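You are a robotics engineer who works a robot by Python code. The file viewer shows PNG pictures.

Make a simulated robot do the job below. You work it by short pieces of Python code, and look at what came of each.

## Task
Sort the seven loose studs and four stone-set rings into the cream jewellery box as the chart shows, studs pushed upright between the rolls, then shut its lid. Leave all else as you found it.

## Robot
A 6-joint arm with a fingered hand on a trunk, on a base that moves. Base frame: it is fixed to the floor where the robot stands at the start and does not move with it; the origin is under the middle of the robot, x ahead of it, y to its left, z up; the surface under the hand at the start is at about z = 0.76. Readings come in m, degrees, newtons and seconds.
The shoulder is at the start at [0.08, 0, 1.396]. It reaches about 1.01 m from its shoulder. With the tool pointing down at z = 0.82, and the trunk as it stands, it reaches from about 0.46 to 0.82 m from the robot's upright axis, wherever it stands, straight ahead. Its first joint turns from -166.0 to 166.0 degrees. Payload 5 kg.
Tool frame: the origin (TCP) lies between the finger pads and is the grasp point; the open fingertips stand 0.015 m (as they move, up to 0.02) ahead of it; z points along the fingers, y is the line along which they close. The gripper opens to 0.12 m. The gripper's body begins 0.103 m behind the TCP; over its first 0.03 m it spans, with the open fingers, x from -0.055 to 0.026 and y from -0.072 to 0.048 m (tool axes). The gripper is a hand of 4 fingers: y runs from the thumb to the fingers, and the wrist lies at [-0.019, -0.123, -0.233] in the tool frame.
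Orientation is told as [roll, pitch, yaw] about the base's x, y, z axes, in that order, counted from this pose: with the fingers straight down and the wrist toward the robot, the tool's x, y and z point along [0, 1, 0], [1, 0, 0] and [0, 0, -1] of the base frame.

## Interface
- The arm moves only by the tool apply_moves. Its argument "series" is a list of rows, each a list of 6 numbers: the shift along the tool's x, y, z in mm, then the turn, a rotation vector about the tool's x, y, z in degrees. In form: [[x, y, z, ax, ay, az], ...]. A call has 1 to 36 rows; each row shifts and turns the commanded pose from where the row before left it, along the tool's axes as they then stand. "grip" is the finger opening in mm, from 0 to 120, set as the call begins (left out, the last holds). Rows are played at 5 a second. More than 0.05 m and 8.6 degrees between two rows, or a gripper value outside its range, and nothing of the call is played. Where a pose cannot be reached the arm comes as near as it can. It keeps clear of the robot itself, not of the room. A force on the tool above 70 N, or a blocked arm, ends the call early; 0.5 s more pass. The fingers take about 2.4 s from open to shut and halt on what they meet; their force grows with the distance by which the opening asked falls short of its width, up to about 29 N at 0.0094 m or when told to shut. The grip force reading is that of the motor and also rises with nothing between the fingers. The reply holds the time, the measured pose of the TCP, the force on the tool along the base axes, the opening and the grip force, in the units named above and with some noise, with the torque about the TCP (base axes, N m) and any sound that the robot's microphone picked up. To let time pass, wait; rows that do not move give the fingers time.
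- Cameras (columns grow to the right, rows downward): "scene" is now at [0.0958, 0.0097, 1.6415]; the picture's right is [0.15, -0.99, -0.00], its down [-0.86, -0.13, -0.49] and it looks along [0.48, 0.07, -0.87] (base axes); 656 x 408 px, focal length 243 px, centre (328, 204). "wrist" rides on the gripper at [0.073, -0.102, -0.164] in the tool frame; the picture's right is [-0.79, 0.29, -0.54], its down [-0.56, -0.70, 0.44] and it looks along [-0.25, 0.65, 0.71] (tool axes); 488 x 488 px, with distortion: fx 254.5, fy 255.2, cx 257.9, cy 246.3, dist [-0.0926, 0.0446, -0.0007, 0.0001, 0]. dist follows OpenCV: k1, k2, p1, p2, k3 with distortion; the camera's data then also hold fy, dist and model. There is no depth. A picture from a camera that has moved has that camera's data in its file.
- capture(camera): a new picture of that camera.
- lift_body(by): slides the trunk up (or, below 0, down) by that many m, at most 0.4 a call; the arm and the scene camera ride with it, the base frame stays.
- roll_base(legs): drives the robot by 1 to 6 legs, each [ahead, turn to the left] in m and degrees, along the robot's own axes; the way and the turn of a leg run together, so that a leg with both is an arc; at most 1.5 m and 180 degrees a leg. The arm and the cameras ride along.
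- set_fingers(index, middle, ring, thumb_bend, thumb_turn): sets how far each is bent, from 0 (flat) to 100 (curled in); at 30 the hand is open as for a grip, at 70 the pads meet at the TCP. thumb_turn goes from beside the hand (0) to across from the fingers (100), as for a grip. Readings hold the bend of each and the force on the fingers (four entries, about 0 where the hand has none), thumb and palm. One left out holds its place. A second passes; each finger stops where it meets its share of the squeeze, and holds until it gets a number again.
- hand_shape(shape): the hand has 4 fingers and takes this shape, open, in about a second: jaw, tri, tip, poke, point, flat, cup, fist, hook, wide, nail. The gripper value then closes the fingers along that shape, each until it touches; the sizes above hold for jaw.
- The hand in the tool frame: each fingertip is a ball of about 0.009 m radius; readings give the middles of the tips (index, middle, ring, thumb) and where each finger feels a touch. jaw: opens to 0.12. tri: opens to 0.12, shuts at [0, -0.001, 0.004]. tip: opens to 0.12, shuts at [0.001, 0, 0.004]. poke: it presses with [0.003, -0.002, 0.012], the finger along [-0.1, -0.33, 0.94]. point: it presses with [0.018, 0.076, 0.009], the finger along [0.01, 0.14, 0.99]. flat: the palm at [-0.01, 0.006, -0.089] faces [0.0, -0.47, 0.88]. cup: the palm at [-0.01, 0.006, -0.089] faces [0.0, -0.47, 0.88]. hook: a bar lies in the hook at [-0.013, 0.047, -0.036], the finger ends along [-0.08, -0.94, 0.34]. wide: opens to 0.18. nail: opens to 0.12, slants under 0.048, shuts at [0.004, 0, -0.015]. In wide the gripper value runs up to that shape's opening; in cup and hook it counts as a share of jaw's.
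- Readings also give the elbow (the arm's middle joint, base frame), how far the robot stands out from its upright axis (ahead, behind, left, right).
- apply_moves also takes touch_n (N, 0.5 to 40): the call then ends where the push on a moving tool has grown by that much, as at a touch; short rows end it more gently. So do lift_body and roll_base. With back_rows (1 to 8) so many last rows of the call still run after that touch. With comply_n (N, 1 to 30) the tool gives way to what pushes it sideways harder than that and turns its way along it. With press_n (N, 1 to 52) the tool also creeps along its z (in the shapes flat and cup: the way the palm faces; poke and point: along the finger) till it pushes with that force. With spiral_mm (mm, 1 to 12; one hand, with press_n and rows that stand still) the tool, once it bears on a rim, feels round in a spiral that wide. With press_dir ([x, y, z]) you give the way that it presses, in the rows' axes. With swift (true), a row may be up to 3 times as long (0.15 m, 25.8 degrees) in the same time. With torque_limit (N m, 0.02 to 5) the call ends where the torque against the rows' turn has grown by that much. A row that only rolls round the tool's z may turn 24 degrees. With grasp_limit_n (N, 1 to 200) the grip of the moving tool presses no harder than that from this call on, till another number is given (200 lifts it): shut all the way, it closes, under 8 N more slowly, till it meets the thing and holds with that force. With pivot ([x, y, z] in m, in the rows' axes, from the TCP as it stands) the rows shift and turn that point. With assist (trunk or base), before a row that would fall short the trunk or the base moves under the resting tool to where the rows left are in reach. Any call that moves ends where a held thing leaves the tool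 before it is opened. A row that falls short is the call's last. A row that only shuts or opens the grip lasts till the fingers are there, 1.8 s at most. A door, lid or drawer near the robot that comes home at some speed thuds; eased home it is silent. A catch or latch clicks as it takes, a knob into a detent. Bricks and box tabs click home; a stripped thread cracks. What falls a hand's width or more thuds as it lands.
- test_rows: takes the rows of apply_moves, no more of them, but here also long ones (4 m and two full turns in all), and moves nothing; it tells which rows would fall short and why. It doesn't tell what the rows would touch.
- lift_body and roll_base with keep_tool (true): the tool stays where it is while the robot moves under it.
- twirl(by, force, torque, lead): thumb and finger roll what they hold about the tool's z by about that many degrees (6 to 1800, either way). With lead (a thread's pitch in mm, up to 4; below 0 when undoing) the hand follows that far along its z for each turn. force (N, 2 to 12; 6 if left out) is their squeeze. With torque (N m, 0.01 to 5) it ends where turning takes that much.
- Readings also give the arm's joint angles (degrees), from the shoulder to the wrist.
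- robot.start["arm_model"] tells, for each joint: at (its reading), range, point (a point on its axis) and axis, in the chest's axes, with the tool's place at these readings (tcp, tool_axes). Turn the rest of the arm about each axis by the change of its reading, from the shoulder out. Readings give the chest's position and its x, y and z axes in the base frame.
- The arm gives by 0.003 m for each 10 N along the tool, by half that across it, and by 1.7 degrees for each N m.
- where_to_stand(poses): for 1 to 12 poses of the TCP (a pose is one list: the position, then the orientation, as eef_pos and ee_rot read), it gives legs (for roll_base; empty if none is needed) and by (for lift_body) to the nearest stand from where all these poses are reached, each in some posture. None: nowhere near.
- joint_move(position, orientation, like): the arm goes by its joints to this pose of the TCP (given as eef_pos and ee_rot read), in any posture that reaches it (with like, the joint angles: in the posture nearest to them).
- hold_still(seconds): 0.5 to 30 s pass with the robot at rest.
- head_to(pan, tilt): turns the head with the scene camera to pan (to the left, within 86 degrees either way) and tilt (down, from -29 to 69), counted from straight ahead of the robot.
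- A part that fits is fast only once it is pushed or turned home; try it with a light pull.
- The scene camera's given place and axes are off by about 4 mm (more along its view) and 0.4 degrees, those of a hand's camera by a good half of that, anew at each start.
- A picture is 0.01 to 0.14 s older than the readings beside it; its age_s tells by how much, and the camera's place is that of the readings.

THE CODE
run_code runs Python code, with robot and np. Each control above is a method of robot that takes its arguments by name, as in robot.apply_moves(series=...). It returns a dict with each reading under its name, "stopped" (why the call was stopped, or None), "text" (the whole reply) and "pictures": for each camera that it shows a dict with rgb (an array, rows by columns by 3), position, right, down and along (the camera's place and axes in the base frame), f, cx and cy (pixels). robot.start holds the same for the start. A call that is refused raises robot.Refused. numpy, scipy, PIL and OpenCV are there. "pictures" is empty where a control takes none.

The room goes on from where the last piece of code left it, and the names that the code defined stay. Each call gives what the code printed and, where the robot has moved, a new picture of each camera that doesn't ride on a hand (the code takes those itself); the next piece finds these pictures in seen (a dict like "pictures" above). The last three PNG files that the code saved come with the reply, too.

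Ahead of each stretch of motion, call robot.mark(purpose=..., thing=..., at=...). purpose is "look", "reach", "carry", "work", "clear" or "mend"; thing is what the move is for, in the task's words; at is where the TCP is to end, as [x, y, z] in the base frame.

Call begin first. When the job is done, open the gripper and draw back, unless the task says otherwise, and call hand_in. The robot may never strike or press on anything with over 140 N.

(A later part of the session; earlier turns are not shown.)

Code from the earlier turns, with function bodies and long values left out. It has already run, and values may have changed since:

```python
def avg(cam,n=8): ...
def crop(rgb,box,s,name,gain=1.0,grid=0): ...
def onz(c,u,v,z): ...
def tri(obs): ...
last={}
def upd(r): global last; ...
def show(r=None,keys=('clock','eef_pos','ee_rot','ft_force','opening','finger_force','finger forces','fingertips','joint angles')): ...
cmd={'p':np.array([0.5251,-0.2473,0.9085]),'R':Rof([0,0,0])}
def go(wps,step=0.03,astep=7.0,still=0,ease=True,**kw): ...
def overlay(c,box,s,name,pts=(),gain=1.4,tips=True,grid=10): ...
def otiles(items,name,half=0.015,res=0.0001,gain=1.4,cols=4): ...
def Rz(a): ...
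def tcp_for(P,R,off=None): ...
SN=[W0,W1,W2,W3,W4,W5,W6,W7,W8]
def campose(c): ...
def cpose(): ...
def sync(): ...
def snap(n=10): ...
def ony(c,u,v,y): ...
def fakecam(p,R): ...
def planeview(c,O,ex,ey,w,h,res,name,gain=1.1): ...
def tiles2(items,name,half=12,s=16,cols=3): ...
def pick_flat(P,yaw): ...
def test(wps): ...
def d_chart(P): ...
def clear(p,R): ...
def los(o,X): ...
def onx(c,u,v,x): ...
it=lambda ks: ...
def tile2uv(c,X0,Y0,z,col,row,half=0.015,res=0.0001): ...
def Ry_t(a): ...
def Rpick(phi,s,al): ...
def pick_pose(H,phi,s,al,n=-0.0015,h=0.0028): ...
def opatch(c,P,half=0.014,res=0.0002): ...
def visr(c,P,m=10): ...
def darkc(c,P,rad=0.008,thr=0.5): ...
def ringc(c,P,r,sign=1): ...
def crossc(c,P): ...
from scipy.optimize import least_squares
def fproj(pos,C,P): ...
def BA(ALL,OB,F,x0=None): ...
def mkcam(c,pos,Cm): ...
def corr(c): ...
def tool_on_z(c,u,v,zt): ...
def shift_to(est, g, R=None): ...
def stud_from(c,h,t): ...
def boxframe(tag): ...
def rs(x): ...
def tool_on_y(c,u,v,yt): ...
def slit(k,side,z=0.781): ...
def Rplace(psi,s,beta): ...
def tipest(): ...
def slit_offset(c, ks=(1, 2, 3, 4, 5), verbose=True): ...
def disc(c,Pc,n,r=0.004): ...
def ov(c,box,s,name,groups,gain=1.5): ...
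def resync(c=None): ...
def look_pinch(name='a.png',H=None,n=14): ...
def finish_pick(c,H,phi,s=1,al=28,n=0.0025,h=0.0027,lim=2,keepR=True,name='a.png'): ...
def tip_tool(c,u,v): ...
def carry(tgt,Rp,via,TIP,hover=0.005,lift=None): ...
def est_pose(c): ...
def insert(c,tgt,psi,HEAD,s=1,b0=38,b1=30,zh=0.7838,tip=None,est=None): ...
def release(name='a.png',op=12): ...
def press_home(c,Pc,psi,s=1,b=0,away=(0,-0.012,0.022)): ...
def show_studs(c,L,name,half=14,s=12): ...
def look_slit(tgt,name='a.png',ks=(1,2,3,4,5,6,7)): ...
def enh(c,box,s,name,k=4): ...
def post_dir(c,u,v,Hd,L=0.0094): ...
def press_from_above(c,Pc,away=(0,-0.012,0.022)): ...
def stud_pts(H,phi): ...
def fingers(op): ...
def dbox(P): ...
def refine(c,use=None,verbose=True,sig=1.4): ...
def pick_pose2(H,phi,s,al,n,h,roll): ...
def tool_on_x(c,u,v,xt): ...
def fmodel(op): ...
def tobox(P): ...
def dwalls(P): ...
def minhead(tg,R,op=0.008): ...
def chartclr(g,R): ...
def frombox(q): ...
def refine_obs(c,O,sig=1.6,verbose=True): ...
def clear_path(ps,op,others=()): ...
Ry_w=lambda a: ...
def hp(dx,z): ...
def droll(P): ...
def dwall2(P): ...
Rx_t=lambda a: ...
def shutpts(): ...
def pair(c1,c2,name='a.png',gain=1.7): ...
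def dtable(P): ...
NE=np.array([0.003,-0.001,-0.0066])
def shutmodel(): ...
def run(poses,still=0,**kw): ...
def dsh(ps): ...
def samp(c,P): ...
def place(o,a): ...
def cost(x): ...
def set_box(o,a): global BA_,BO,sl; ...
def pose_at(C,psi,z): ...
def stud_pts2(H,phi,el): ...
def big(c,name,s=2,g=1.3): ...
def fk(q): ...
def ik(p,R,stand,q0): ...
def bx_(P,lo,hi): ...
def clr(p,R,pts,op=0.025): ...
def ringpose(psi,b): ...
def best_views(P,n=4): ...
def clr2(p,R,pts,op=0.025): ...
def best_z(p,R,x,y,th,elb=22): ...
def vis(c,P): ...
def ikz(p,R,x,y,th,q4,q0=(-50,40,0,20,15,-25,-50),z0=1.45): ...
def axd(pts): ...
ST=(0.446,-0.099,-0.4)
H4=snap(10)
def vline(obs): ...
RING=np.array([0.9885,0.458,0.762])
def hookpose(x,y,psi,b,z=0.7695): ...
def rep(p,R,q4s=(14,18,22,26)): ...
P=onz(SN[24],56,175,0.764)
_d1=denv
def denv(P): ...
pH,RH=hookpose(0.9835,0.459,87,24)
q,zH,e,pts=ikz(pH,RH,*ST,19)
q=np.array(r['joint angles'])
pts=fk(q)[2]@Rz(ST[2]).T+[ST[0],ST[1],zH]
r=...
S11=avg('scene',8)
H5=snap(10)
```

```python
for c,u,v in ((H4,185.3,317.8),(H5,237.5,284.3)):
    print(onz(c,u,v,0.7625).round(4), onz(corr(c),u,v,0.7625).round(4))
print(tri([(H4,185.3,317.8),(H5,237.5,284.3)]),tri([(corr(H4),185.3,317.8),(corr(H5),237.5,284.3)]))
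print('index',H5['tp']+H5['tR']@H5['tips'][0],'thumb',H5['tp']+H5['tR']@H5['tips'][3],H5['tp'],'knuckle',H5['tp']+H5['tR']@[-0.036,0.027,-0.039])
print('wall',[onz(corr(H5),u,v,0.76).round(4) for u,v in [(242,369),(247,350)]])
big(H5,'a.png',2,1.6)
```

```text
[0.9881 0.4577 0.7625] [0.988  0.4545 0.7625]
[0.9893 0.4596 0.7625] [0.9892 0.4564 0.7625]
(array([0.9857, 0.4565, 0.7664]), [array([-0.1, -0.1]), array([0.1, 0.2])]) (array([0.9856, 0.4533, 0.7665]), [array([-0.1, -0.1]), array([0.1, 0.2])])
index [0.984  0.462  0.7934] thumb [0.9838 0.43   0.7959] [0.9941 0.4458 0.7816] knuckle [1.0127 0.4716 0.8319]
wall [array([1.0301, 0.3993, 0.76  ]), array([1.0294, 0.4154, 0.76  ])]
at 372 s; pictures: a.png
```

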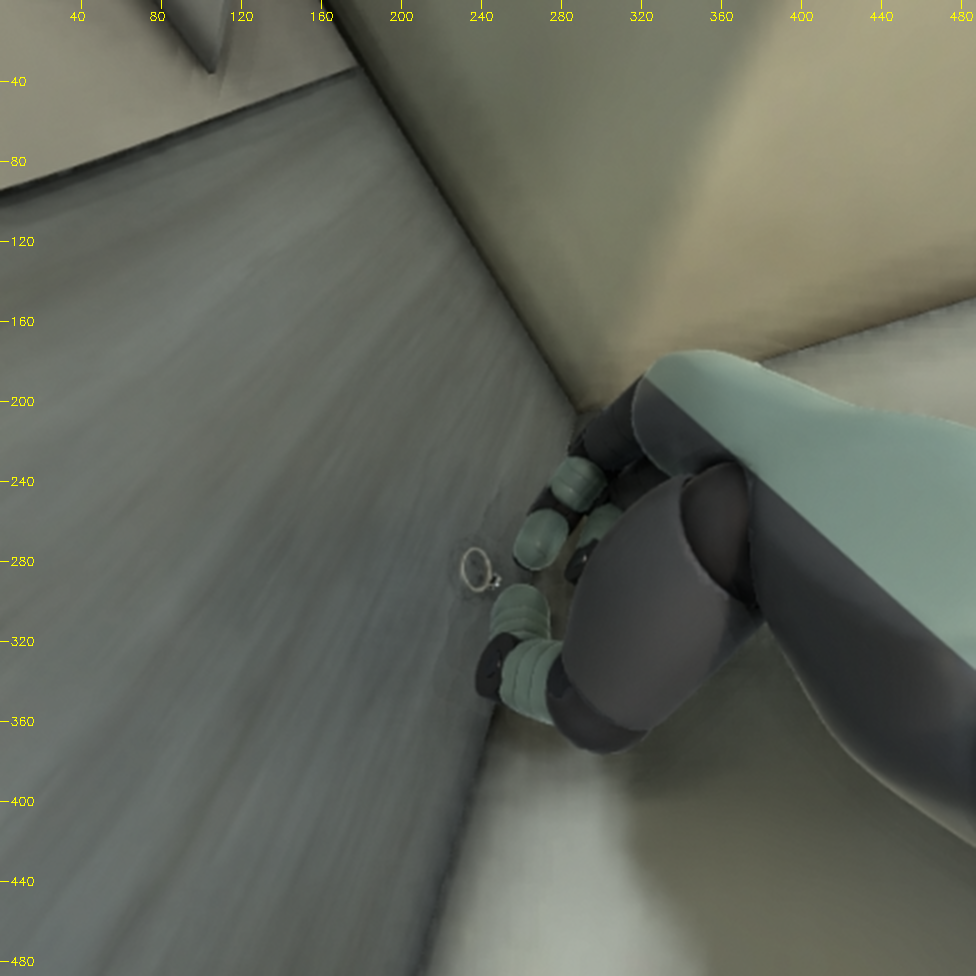

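```python
r=go([(cmd['p']+[0,-0.0037,-0.003],cmd['R'])],step=0.003,ease=False,still=1); show()
r=upd(robot.lift_body(by=-0.017,touch_n=2)); show(); print(r['chest position']); sync()
H6=snap(10); c=corr(H6); print('index',H6['tp']+H6['tR']@H6['tips'][0])
overlay(c,(210,240,310,340),10,'b.png',[[0.9892,0.4564,0.7625]],1.8,grid=10)
```

```text
stopped: None {'clock': 372.8, 'eef_pos': [0.9948, 0.4419, 0.7791], 'ee_rot': [-23.7, -0.1, 86.9], 'ft_force': [0.7, -1.0, 0.4], 'opening': 0.0107, 'finger_force': 0.0, 'finger forces': [0.0, 0.0, 0.0, 0.0, 0.1, 0.1], 'fingertips': [[0.0053, 0.0157, -0.0152], [-0.0119, -0.0039, -0.055], [-0.0338, -0.0073, -0.0648], [0.0028, -0.0162, -0.017]], 'joint angles': [-48.2, 42.1, 0.0, 16.7, 25.9, -17.8, -69.0]}
stopped: None {'clock': 374.4, 'eef_pos': [0.9951, 0.4437, 0.7612], 'ee_rot': [-23.7, -0.1, 86.9], 'ft_force': [0.5, 0.3, -1.1], 'opening': 0.0107, 'finger_force': 0.1, 'finger forces': [0.0, 0.1, 0.0, 0.0, 0.0, 0.0], 'fingertips': [[0.0053, 0.0157, -0.0152], [-0.0119, -0.0039, -0.055], [-0.0338, -0.0073, -0.0648], [0.0028, -0.0162, -0.017]], 'joint angles': [-48.2, 42.2, 0.0, 16.4, 26.0, -17.6, -69.2]}
[0.4477, -0.1003, 1.4672]
index [0.9827 0.4579 0.7747]
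at 374 s; pictures: scene, b.png
```

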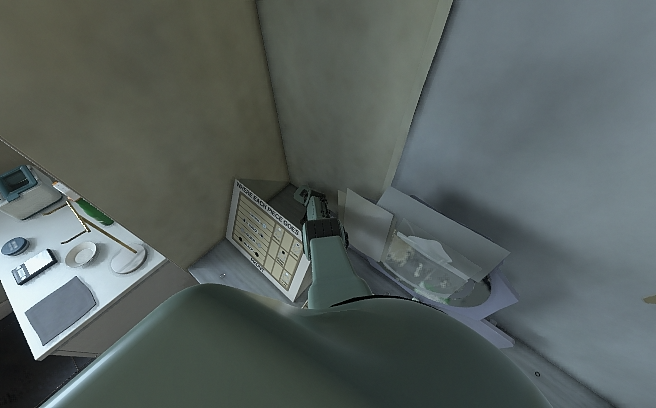

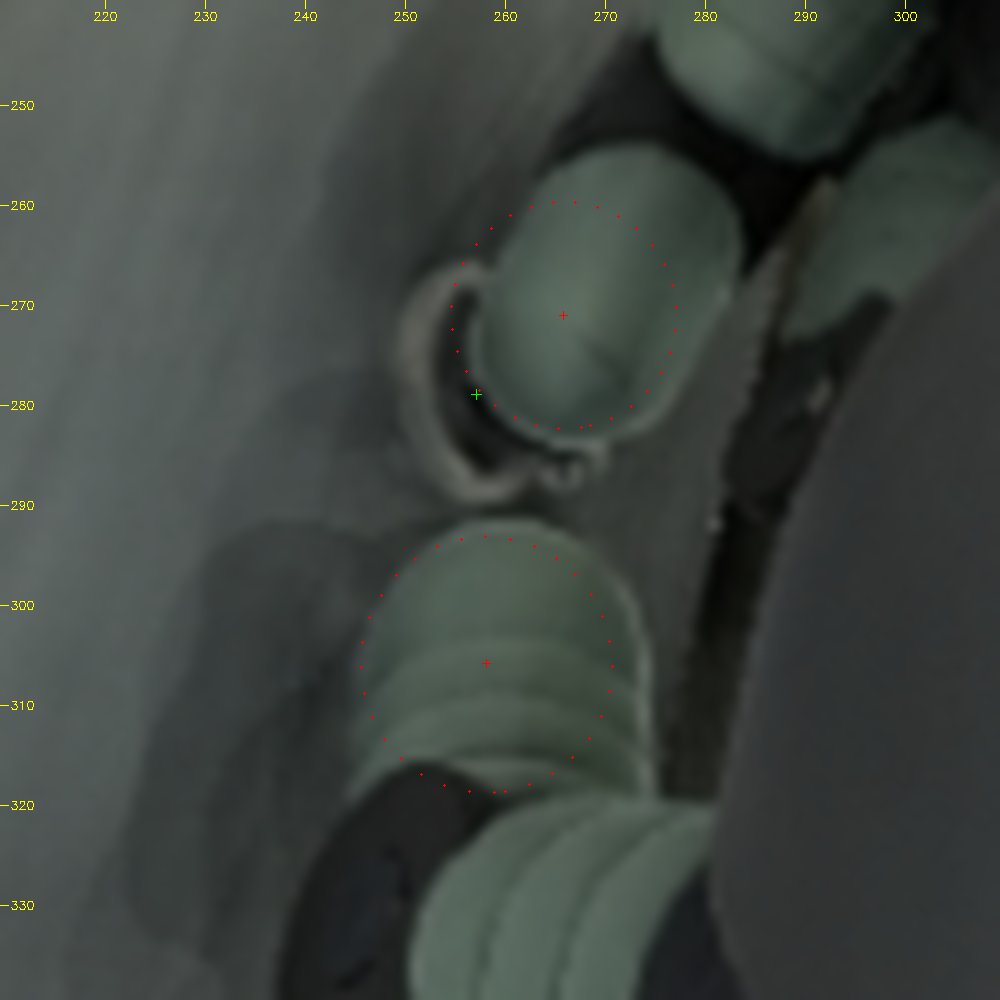

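```python
for by in (-0.0045,-0.0015,-0.0012):
    r=upd(robot.lift_body(by=by,touch_n=1.5)); show(keys=('eef_pos','ft_force','finger forces','touch','chest position'))
    if r['stopped'] or max(r['finger forces'])>0.4: break
sync(); H7=snap(10); c=corr(H7); print('index',H7['tp']+H7['tR']@H7['tips'][0],H7['touch'],last['joint angles'])
overlay(c,(210,240,310,340),10,'b.png',[[0.9892,0.4564,0.7625]],1.8,grid=10)
```

```text
stopped: the force on the tool changed by as much as was asked; the commanded pose is now the measured one {'eef_pos': [0.9934, 0.4417, 0.7582], 'ft_force': [0.4, -0.6, 0.4], 'finger forces': [0.9, 0.1, 0.1, 0.0, 0.0, 0.0], 'touch': [[0.0103, 0.0166, -0.0077], None, None, None], 'chest position': [0.4472, -0.0997, 1.4655]}
index [0.984  0.4544 0.7694] [[0.0103, 0.0166, -0.0077], None, None, None] [-48.2, 41.8, 0.0, 17.2, 25.6, -18.0, -68.7]
at 376 s; pictures: scene, b.png
```

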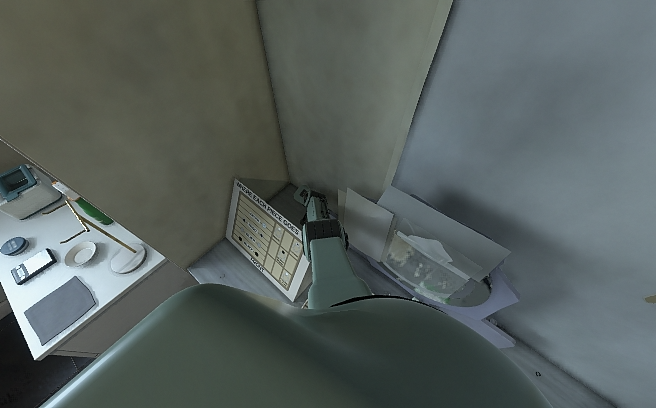

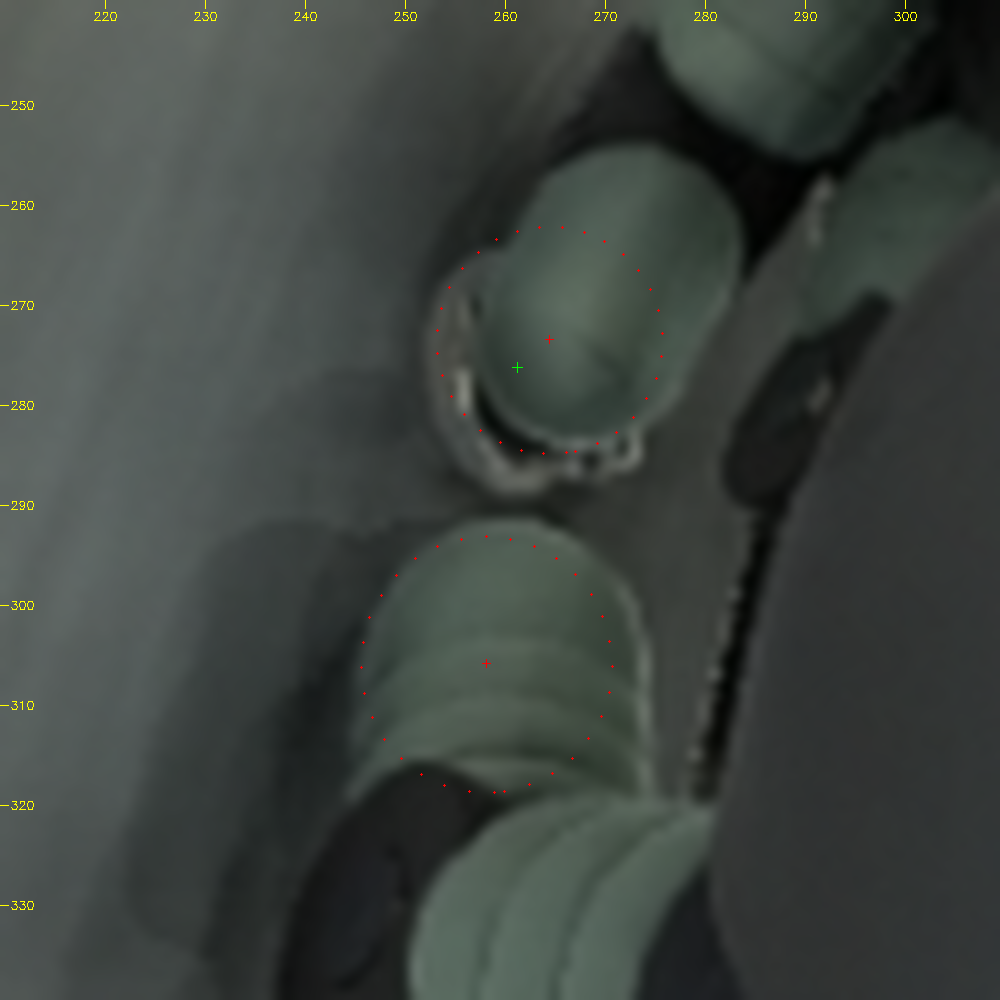

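```python
from scipy.optimize import brentq
IB=np.array([0.0053,0.0145,-0.0152])
B0=cmd['p']+cmd['R']@IB; print(B0)
zref=ikz(cmd['p'],cmd['R'],*ST,17.2)[1]; print(zref)
def dragpose(s,dz=-0.0005):
    b=23.7+(3-23.7)*s; x=B0[0]-0.042*s; z=B0[2]+dz*min(1,s*5)
    f=lambda psi: ikz(*hookpose(x,B0[1],psi,b,z),*ST,17.2+1.5*min(1,s*5))[1]-zref
    psi=brentq(f,60,100); return hookpose(x,B0[1],psi,b,z),psi,b
DP=[]
for s in np.arange(1,15)/14:
    (p,R),psi,b=dragpose(s); q,z,e,pts=ikz(p,R,*ST,18.7); DP.append((p,R)); print(round(s,2),round(psi,1),round(b,1),p.round(4),q.round(0),axd(pts),{k:v for k,v in clr2(p,R,pts,0.01)[1].items() if k in('wall','stand','foot')})
```

```text
[0.9836 0.4553 0.7703]
1.4668943254917912
Traceback (most recent call last):
  File "code241", line 11, in <module>
    (p,R),psi,b=dragpose(s); q,z,e,pts=ikz(p,R,*ST,18.7); DP.append((p,R)); print(round(s,2),round(psi,1),round(b,1),p.round(4),q.round(0),axd(pts),{k:v for k,v in clr2(p,R,pts,0.01)[1].items() if k in('wall','stand','foot')})
                ~~~~~~~~^^^
  File "code241", line 8, in dragpose
    psi=brentq(f,60,100); return hookpose(x,B0[1],psi,b,z),psi,b
ValueError: f(a) and f(b) must have different signs
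at 376 s; pictures: none, as the robot has not moved
```

```python
def dragpose(s,psi1=80,dz=-0.0005):
    b=23.7+(3-23.7)*s; x=B0[0]-0.042*s; z=B0[2]+dz*min(1,s*5); psi=86.9+(psi1-86.9)*s
    return hookpose(x,B0[1],psi,b,z)
for psi1 in (78,80,82):
    q=np.array(last['joint angles'])
    for s in (0,0.15,0.3,0.5,0.7,0.85,1):
        p,R=dragpose(s,psi1); q,e,pts=ik(p,R,(*ST,zref),q); print(psi1,s,round(e,1),q.round(0),axd(pts),{k:v for k,v in clr2(p,R,pts,0.01)[1].items() if k in('wall','stand','foot')})
```

```text
78 0 0.0 [-48.  42.   0.  16.  26. -18. -70.] (59, np.float64(0.17), 67) {'stand': 39, 'foot': 22, 'wall': 5}
78 0.15 0.0 [-48.  42.   0.  17.  26. -20. -66.] (60, np.float64(0.17), 67) {'stand': 37, 'foot': 23, 'wall': 9}
78 0.3 0.0 [-48.  42.   0.  18.  26. -23. -64.] (61, np.float64(0.17), 65) {'stand': 35, 'foot': 24, 'wall': 14}
78 0.5 0.0 [-47.  42.   0.  19.  28. -25. -61.] (63, np.float64(0.17), 63) {'stand': 34, 'foot': 25, 'wall': 19}
78 0.7 0.0 [-47.  42.   0.  18.  30. -28. -60.] (66, np.float64(0.18), 61) {'stand': 32, 'foot': 24, 'wall': 22}
78 0.85 0.0 [-47.  42.   0.  17.  32. -29. -59.] (68, np.float64(0.18), 59) {'stand': 32, 'foot': 23, 'wall': 23}
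78 1 0.0 [-47.  43.   0.  16.  34. -30. -58.] (71, np.float64(0.18), 56) {'stand': 31, 'foot': 21, 'wall': 25}
80 0 0.0 [-48.  42.   0.  16.  26. -18. -70.] (59, np.float64(0.17), 67) {'stand': 39, 'foot': 22, 'wall': 5}
80 0.15 0.0 [-48.  42.   0.  17.  27. -20. -68.] (61, np.float64(0.17), 66) {'stand': 38, 'foot': 23, 'wall': 10}
80 0.3 0.0 [-48.  42.   0.  17.  28. -22. -66.] (63, np.float64(0.17), 64) {'stand': 36, 'foot': 24, 'wall': 14}
80 0.5 0.0 [-47.  43.   0.  16.  30. -25. -65.] (68, np.float64(0.17), 61) {'stand': 35, 'foot': 24, 'wall': 19}
80 0.7 0.2 [-47.  45.   0.  12.  35. -25. -66.] (77, np.float64(0.17), 58) {'stand': 35, 'foot': 24, 'wall': 22}
80 0.85 0.7 [-47.  45.   0.  12.  37. -27. -65.] (78, np.float64(0.17), 56) {'stand': 35, 'foot': 23, 'wall': 23}
80 1 1.4 [-46.  45.   0.  12.  38. -29. -64.] (79, np.float64(0.17), 53) {'stand': 34, 'foot': 21, 'wall': 25}
82 0 0.0 [-48.  42.   0.  16.  26. -18. -70.] (59, np.float64(0.17), 67) {'stand': 39, 'foot': 22, 'wall': 5}
82 0.15 0.0 [-48.  42.   0.  16.  28. -20. -69.] (62, np.float64(0.17), 65) {'stand': 38, 'foot': 23, 'wall': 10}
82 0.3 0.0 [-47.  43.   0.  15.  30. -22. -69.] (67, np.float64(0.17), 63) {'stand': 38, 'foot': 23, 'wall': 14}
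82 0.5 0.3 [-47.  45.   0.  12.  34. -23. -70.] (75, np.float64(0.17), 60) {'stand': 37, 'foot': 24, 'wall': 20}
82 0.7 1.3 [-47.  45.   0.  12.  36. -26. -69.] (78, np.float64(0.17), 56) {'stand': 37, 'foot': 23, 'wall': 22}
82 0.85 2.2 [-46.  45.   0.  12.  38. -28. -68.] (79, np.float64(0.17), 54) {'stand': 38, 'foot': 22, 'wall': 24}
82 1 3.3 [-46.  45.   0.  12.  40. -30. -67.] (80, np.float64(0.17), 51) {'stand': 38, 'foot': 21, 'wall': 25}
at 376 s; pictures: none, as the robot has not moved
```

```python
DP=[dragpose(s,77) for s in np.arange(1,15)/14]
robot.mark(purpose='work',thing='flower ring',at=[float(v) for v in DP[-1][0]])
r=run(DP[:6]); show(keys=('eef_pos','ee_rot','ft_force','finger forces','touch','joint angles','chest position'))
H8=snap(10); c=corr(H8); print('index',H8['tp']+H8['tR']@IB)
overlay(c,(210,240,310,340),10,'b.png',[[0.9892,0.4564,0.7625]],1.8,grid=10)
```

```text
stopped: None {'eef_pos': [0.973, 0.4423, 0.758], 'ee_rot': [-14.7, -0.1, 82.6], 'ft_force': [1.1, -0.2, 1.8], 'finger forces': [2.5, 0.1, 0.1, 0.0, 0.0, 0.0], 'touch': [[0.0088, 0.0119, -0.0063], None, None, None], 'joint angles': [-48.0, 42.0, 0.0, 18.5, 25.8, -24.4, -60.2], 'chest position': [0.4469, -0.1002, 1.4655]}
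index [0.966  0.4553 0.7701]
at 377 s; pictures: scene, b.png
```

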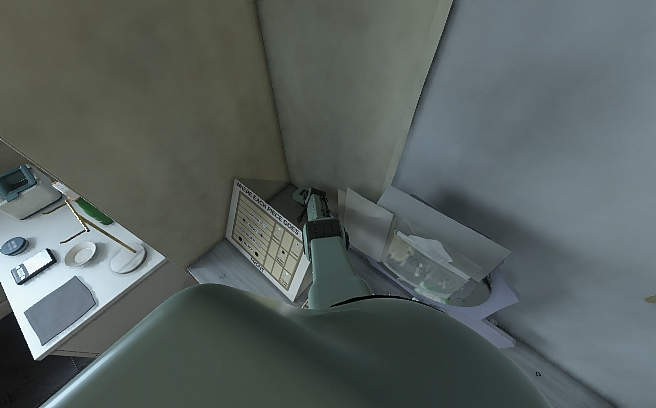

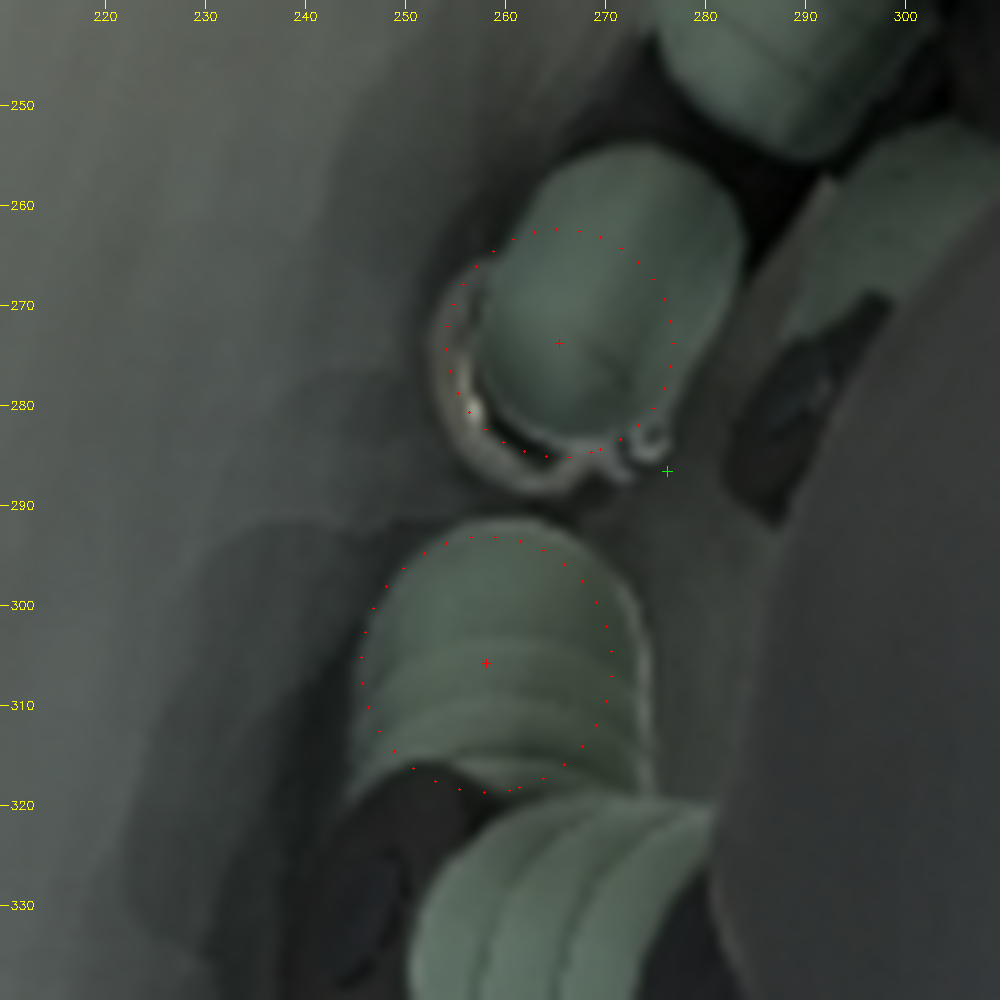

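```python
r=run(DP[6:]); show(keys=('eef_pos','ee_rot','ft_force','finger forces','touch','joint angles','chest position'))
H9=snap(6)
robot.mark(purpose='reach',thing='flower ring',at=[0.946,0.456,0.755])
r=upd(robot.lift_body(by=0.008)); sync(); show(keys=('eef_pos','ee_rot','ft_force','finger forces','touch','joint angles','chest position'))
H10=snap(10); c=corr(H10); print('index',H10['tp']+H10['tR']@IB)
overlay(corr(H9),(210,240,310,340),8,'a.png',[],1.8,grid=10)
overlay(c,(210,240,310,340),10,'b.png',[[0.947,0.4564,0.7625]],1.8,grid=10)
```

```text
stopped: None {'eef_pos': [0.9443, 0.4411, 0.7552], 'ee_rot': [-2.6, 0.1, 77.0], 'ft_force': [0.1, 0.9, 0.2], 'finger forces': [1.0, 0.0, 0.0, 0.1, 0.0, 0.0], 'touch': [[0.0038, 0.0184, -0.0073], None, None, None], 'joint angles': [-47.0, 41.5, 0.0, 19.9, 31.5, -31.4, -54.2], 'chest position': [0.4471, -0.0997, 1.4654]}
stopped: None {'eef_pos': [0.9438, 0.4407, 0.7634], 'ee_rot': [-2.7, 0.1, 77.1], 'ft_force': [0.0, -0.6, -0.1], 'finger forces': [0.1, 0.0, 0.0, 0.0, 0.0, 0.1], 'touch': None, 'joint angles': [-47.0, 41.8, 0.0, 19.1, 31.9, -30.9, -54.7], 'chest position': [0.4481, -0.0998, 1.4744]}
index [0.9401 0.4554 0.7773]
at 380 s; pictures: scene, a.png, b.png
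```

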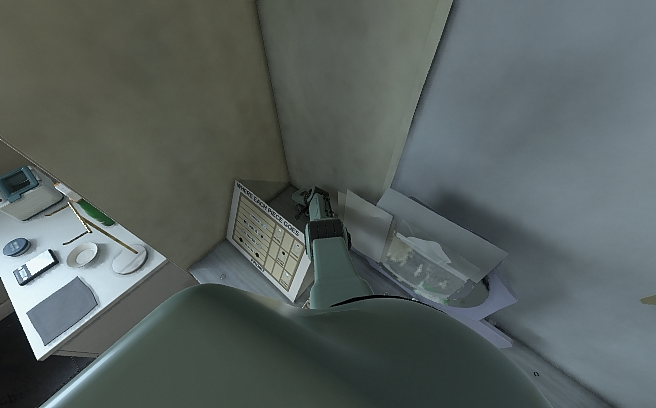

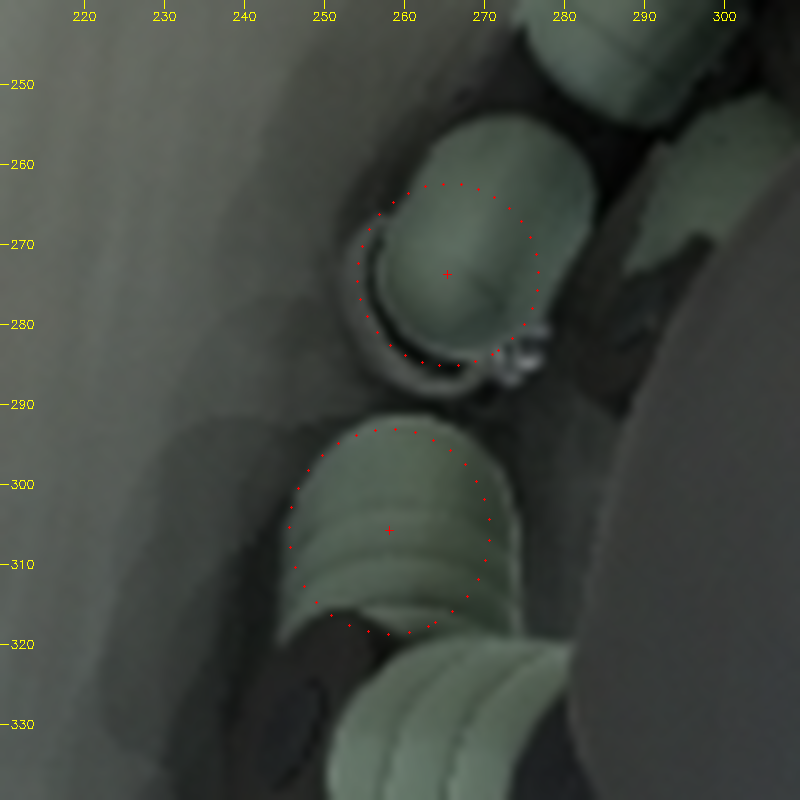

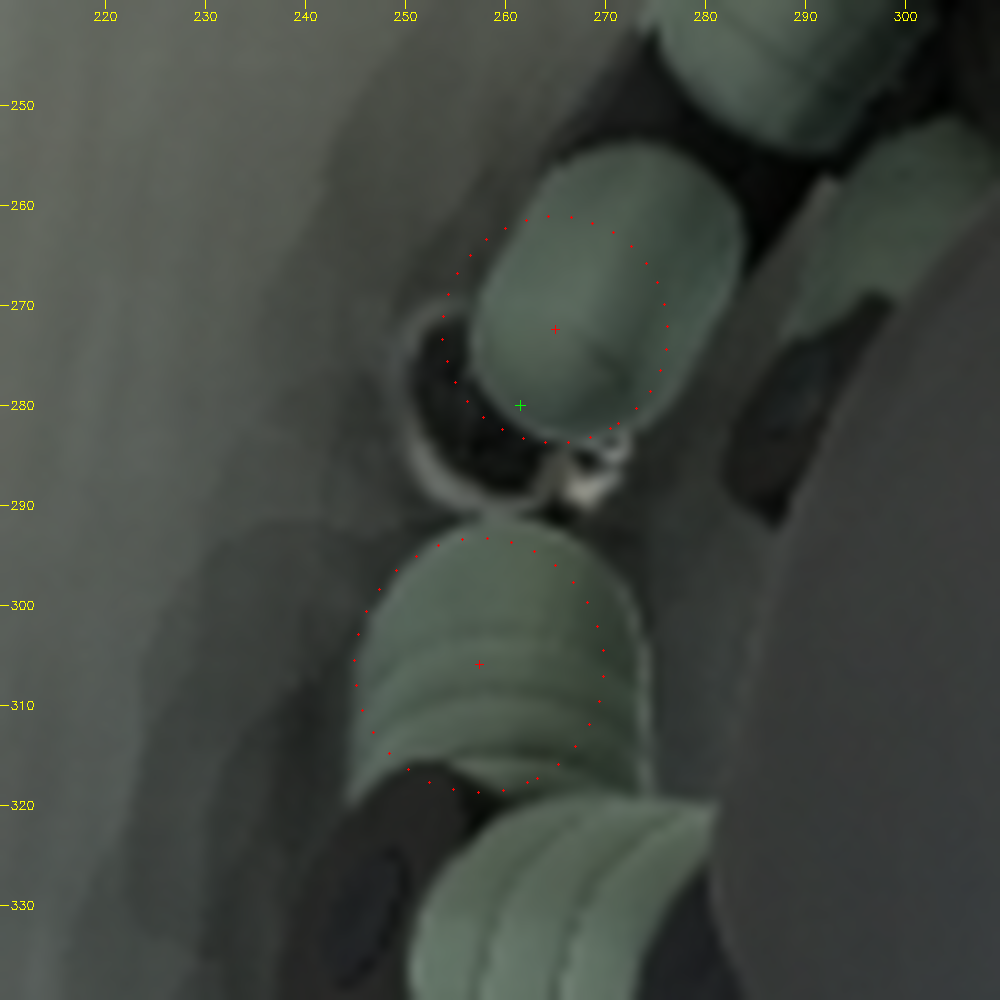

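```python
c=corr(H10); ts=np.arange(0,6.28,0.2)
pix=[(250.3,279),(251.5,285.5),(255,289),(260,290),(264,287.5),(250.8,273.5),(254.5,270.3)]
Q=np.array([onz(c,u,v,0.7625) for u,v in pix]); s=least_squares(lambda v:np.linalg.norm(Q[:,:2]-v,axis=1)-0.009,Q[:,:2].mean(0)); RG2=np.r_[s.x,0.7625]; print(RG2,s.fun.round(4),onz(c,268.5,286,0.764))
zref2=ikz(cmd['p'],cmd['R'],*ST,19.1)[1]; print(zref2)
for psi,b in ((70,2),(66,2),(62,2),(66,4),(70,4),(60,0),(64,0)):
    R=Rplace(psi,1,b); p=np.array([RG2[0],RG2[1],0.761])-R@NE; q,z,e,pts=ikz(p,R,*ST,18); print(psi,b,round(z,4),'hover height at present trunk',round(zref2-z,4),axd(pts),clr2(p,R,pts)[1])
```

```text
[0.9438 0.4552 0.7625] [-0.0008  0.0005  0.0004 -0.0003 -0.001  -0.0004 -0.0002] [0.9538 0.4528 0.764 ]
1.4754123622811388
70 2 1.4583 hover height at present trunk 0.0171 (62, np.float64(0.17), 73) {'chart': 85, 'stand': 26, 'panel': 105, 'foot': 35, 'wall': 19, 'left': 81}
66 2 1.463 hover height at present trunk 0.0124 (58, np.float64(0.16), 79) {'chart': 81, 'stand': 21, 'panel': 107, 'foot': 37, 'wall': 19, 'left': 82}
62 2 1.4668 hover height at present trunk 0.0086 (55, np.float64(0.15), 86) {'chart': 77, 'stand': 17, 'panel': 108, 'foot': 40, 'wall': 18, 'left': 84}
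66 4 1.4661 hover height at present trunk 0.0093 (56, np.float64(0.16), 85) {'chart': 78, 'stand': 16, 'panel': 109, 'foot': 41, 'wall': 21, 'left': 82}
70 4 1.4623 hover height at present trunk 0.0131 (59, np.float64(0.17), 79) {'chart': 81, 'stand': 21, 'panel': 108, 'foot': 38, 'wall': 22, 'left': 81}
60 0 1.4661 hover height at present trunk 0.0094 (56, np.float64(0.16), 83) {'chart': 78, 'stand': 20, 'panel': 106, 'foot': 37, 'wall': 16, 'left': 85}
64 0 1.4619 hover height at present trunk 0.0136 (59, np.float64(0.17), 76) {'chart': 82, 'stand': 24, 'panel': 105, 'foot': 35, 'wall': 16, 'left': 84}
at 380 s; pictures: none, as the robot has not moved
```

```python
RP=Rplace(66,1,2); pP=np.array([RG2[0],RG2[1],0.761])-RP@NE
robot.mark(purpose='reach',thing='flower ring',at=[float(v) for v in pP])
r=go([(pP+[0,0,0.0128],RP)],step=0.005,astep=3,still=1,grip=28); show(keys=('eef_pos','ee_rot','ft_force','opening','finger forces','fingertips','joint angles','chest position'))
H11=snap(12); c=corr(H11); print(H11['tp'],cmd['p'],'nail',H11['tp']+H11['tR']@NE)
ov(c,(220,245,300,325),12,'b.png',[((0,255,0),[RG2+0.009*np.array([np.cos(t),np.sin(t),0]) for t in np.arange(0,6.28,0.4)])],2.0)
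```

```text
stopped: None {'eef_pos': [0.9492, 0.4581, 0.7685], 'ee_rot': [-1.9, 0.1, 66.2], 'ft_force': [-0.1, -0.5, -0.6], 'opening': 0.0276, 'finger forces': [0.1, 0.1, 0.0, 0.1, 0.1, 0.1], 'fingertips': [[0.0032, 0.023, -0.0149], [-0.0119, -0.0039, -0.055], [-0.0338, -0.0073, -0.0648], [0.0024, -0.0246, -0.0165]], 'joint angles': [-49.5, 42.8, 0.0, 18.1, 20.0, -26.1, -33.1], 'chest position': [0.4481, -0.0997, 1.4744]}
[0.9474 0.4566 0.7679] [0.9471 0.4548 0.7673] nail [0.9441 0.457  0.7744]
at 382 s; pictures: scene, b.png
```

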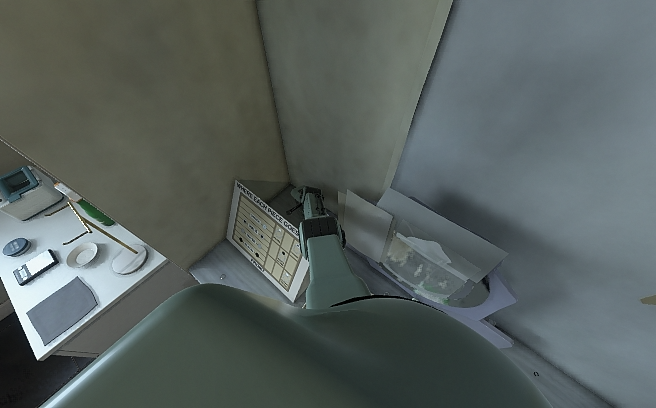

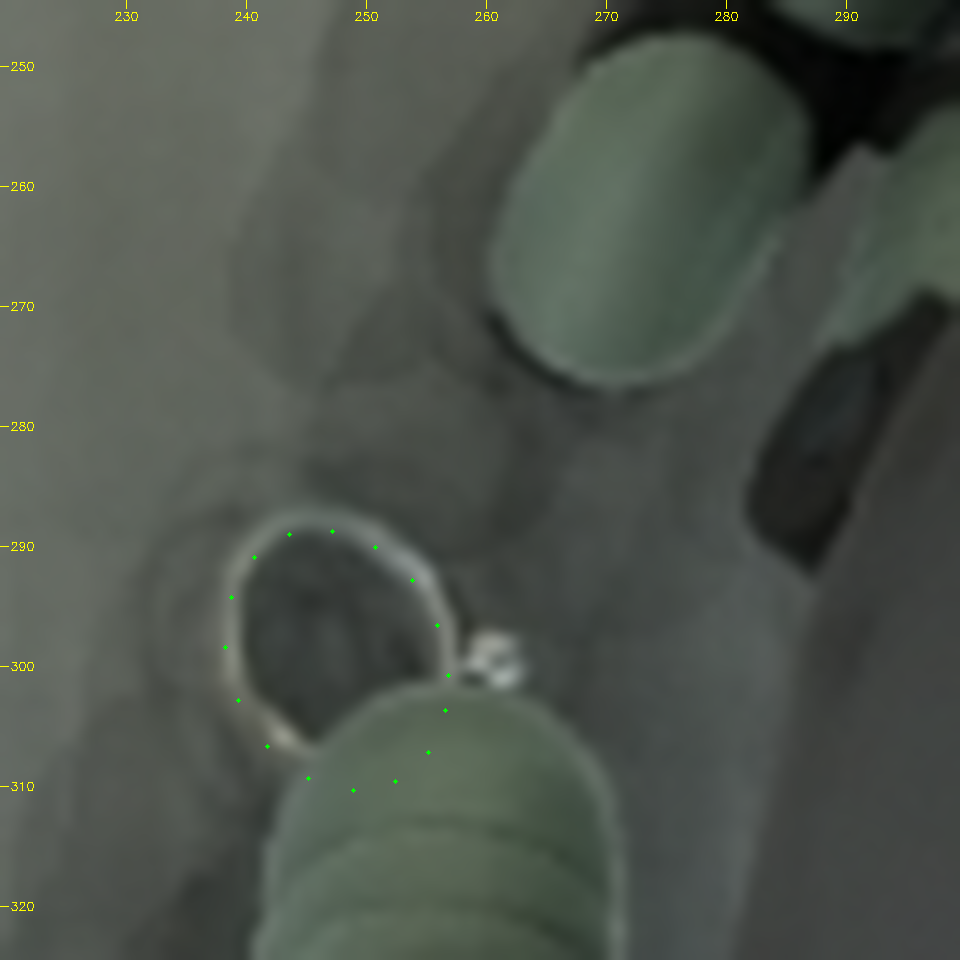

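```python
for by in (-0.0105,-0.003,-0.0015,-0.001):
    r=upd(robot.lift_body(by=by,touch_n=2)); show(keys=('eef_pos','ft_force','finger forces','touch','chest position','joint angles'))
    if r['stopped'] or max(r['finger forces'])>0.8: break
sync(); H12=snap(12); c=corr(H12); print(H12['tp'],cmd['p'],'nail',H12['tp']+H12['tR']@NE)
ov(c,(220,245,300,325),12,'b.png',[((0,255,0),[np.array([0.9445,0.4567,0.7625])+0.009*np.array([np.cos(t),np.sin(t),0]) for t in np.arange(0,6.28,0.4)])],2.0)
```

```text
stopped: None {'eef_pos': [0.9487, 0.4565, 0.7585], 'ft_force': [0.7, -1.5, -0.8], 'finger forces': [0.0, 0.0, 0.1, 0.0, 0.0, 0.0], 'touch': None, 'chest position': [0.4478, -0.1002, 1.4619], 'joint angles': [-49.4, 42.5, 0.0, 18.6, 19.9, -26.4, -33.0]}
stopped: the force on the tool changed by as much as was asked; the commanded pose is now the measured one {'eef_pos': [0.9492, 0.456, 0.7545], 'ft_force': [-0.8, -0.5, 1.2], 'finger forces': [0.2, 0.0, 0.1, 0.1, 0.1, 0.1], 'touch': [[0.0076, 0.0184, -0.0049], None, None, None], 'chest position': [0.4476, -0.0989, 1.4607], 'joint angles': [-49.5, 42.4, 0.0, 18.8, 19.8, -26.4, -32.9]}
[0.9483 0.4553 0.7545] [0.9483 0.4553 0.7545] nail [0.9449 0.4557 0.761 ]
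at 384 s; pictures: scene, b.png
```

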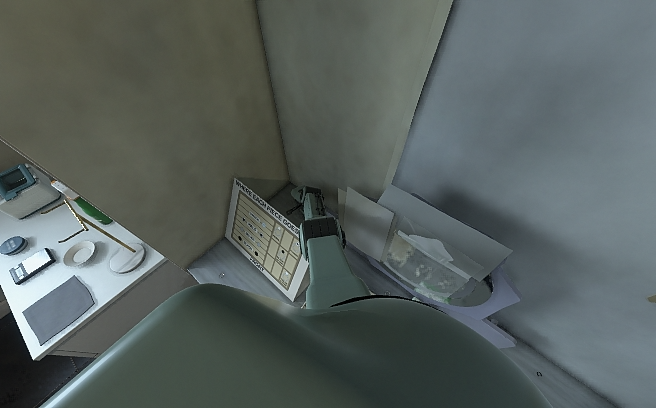

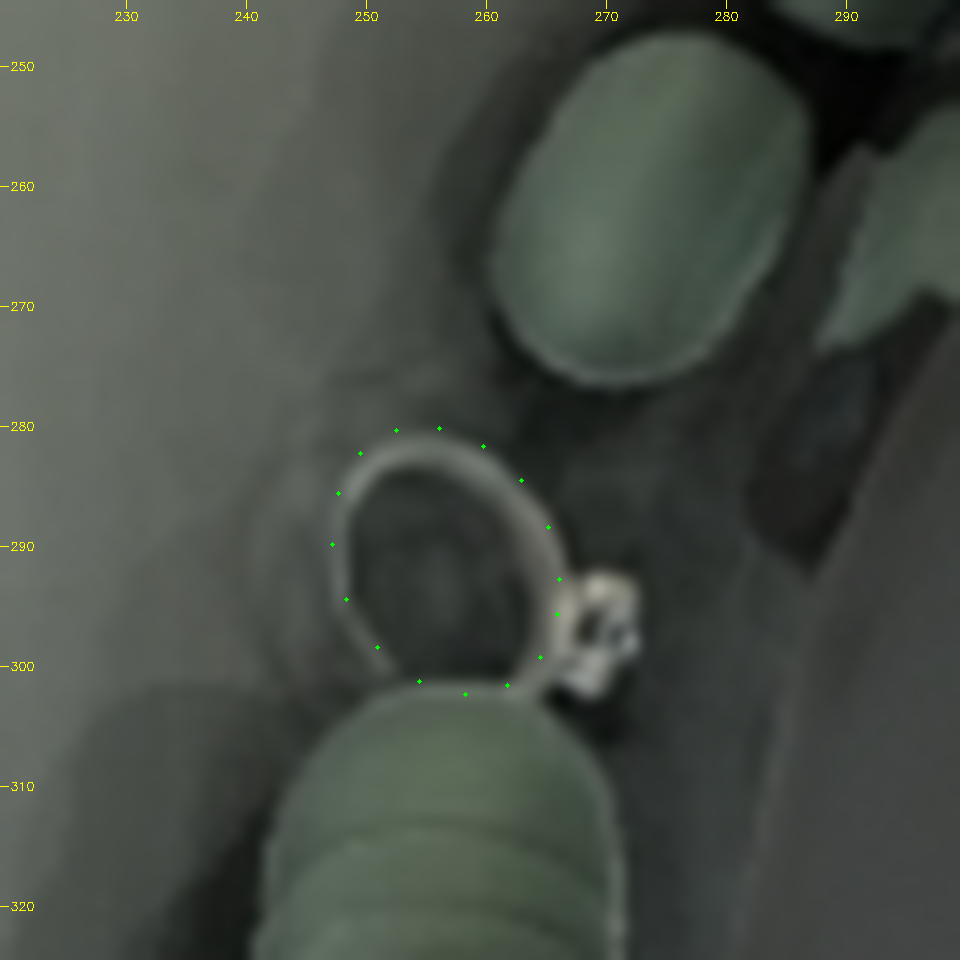

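```python
r=run([],still=3,grip=0,grasp_limit_n=5,press_n=3); show(keys=('eef_pos','ft_force','opening','finger_force','finger forces','touch','fingertips','chest position','joint angles')); print(r['text'][:300])
H13=snap(12); crop(H13['rgb'],(220,245,300,325),12,'b.png',2.0,10)
```

```text
stopped: None {'eef_pos': [0.9494, 0.4563, 0.7541], 'ft_force': [0.7, 0.1, 3.1], 'opening': 0.0107, 'finger_force': 5.2, 'finger forces': [6.1, 0.0, 0.1, 0.1, 4.5, 0.1], 'touch': [[0.0052, 0.0066, -0.0073], None, None, [0.0031, -0.0134, -0.0061]], 'fingertips': [[0.0051, 0.0124, -0.015], [-0.0115, -0.0037, -0.067], [-0.0331, -0.0075, -0.0763], [0.0017, -0.0183, -0.0152]], 'chest position': [0.4474, -0.0991, 1.4607], 'joint angles': [-49.4, 43.4, 0.0, 16.7, 20.8, -25.3, -33.9]}
clock: 386.9
eef_pos: [0.9494, 0.4563, 0.7541]
ee_rot: [-2.0, -0.1, 66.1]
ft_force: [0.7, 0.1, 3.1]
mean force: [-0.04, -0.19, 3.27]
wrist_torque: [-0.02, -0.03, 0.0]
opening: 0.0107
finger_force: 5.2
shape: nail
bend: [74.0, 99.0, 100.0, 48.0, 100.0]
finger forces: [6.1, 0.0, 0.1, 0.1, 4.5, 0.1]
fi
at 387 s; pictures: scene, b.png
```

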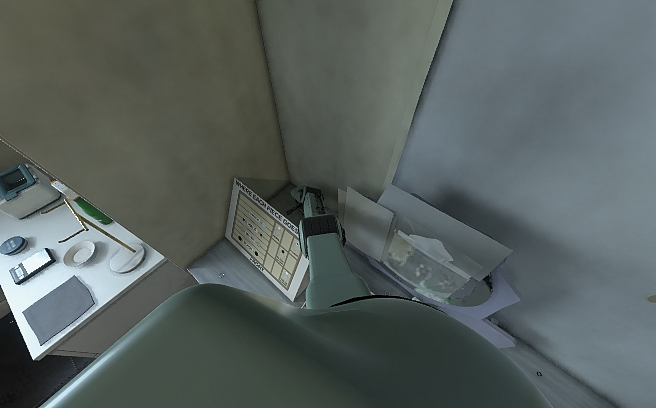

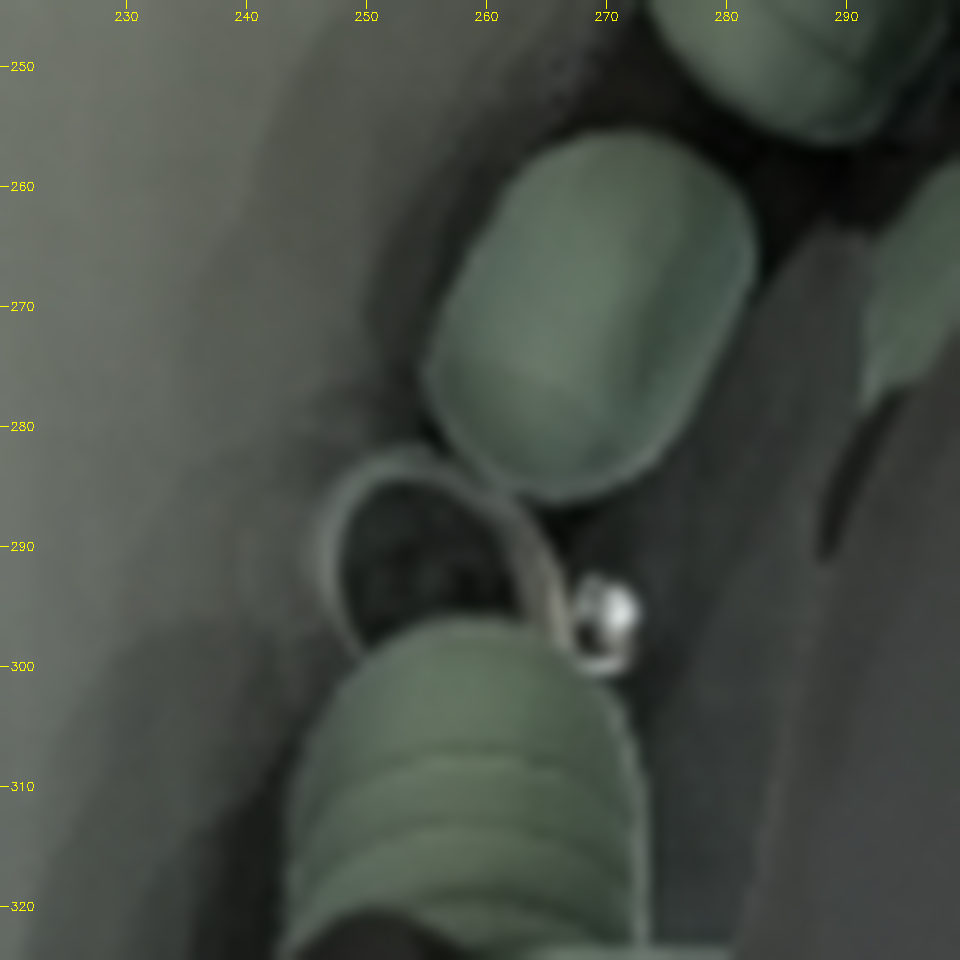

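```python
robot.mark(purpose='carry',thing='flower ring',at=[0.654,-0.052,0.783])
r=upd(robot.lift_body(by=0.015)); show(keys=('eef_pos','ft_force','opening','finger_force','finger forces','touch','fingertips','chest position','joint angles'))
H14=snap(10); crop(H14['rgb'],(220,245,300,325),10,'a.png',2.0,10)
if r['stopped'] is None and r['opening']>0.007:
    r=upd(robot.lift_body(by=0.078)); show(keys=('eef_pos','ft_force','opening','finger_force','finger forces','touch','fingertips','chest position','joint angles'))
    H15=snap(10); crop(H15['rgb'],(220,245,300,325),10,'b.png',2.0,10)
sync()
```

```text
stopped: None {'eef_pos': [0.9488, 0.4561, 0.7674], 'ft_force': [-0.6, 0.2, 0.3], 'opening': 0.0097, 'finger_force': 4.7, 'finger forces': [4.3, 0.0, 0.1, 0.0, 4.0, 0.0], 'touch': [[0.0032, 0.0068, -0.0069], None, None, [0.0036, -0.013, -0.0068]], 'fingertips': [[0.0052, 0.0132, -0.0141], [-0.0115, -0.0037, -0.067], [-0.0332, -0.0061, -0.0763], [0.0017, -0.0183, -0.0152]], 'chest position': [0.4472, -0.0999, 1.4754], 'joint angles': [-49.4, 43.3, 0.0, 16.7, 20.7, -25.3, -33.9]}
stopped: None {'eef_pos': [0.9486, 0.4556, 0.8454], 'ft_force': [0.2, 0.5, -0.1], 'opening': 0.0097, 'finger_force': 5.2, 'finger forces': [4.1, 0.1, 0.1, 0.0, 4.0, 0.0], 'touch': [[0.0034, 0.0058, -0.0074], None, None, [0.0038, -0.0131, -0.0063]], 'fingertips': [[0.0052, 0.0132, -0.0141], [-0.0115, -0.0037, -0.067], [-0.0332, -0.0061, -0.0763], [0.0017, -0.0183, -0.0152]], 'chest position': [0.4474, -0.0983, 1.5549], 'joint angles': [-49.5, 43.3, 0.0, 16.7, 20.7, -25.2, -33.9]}
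at 389 s; pictures: scene, a.png, b.png
```

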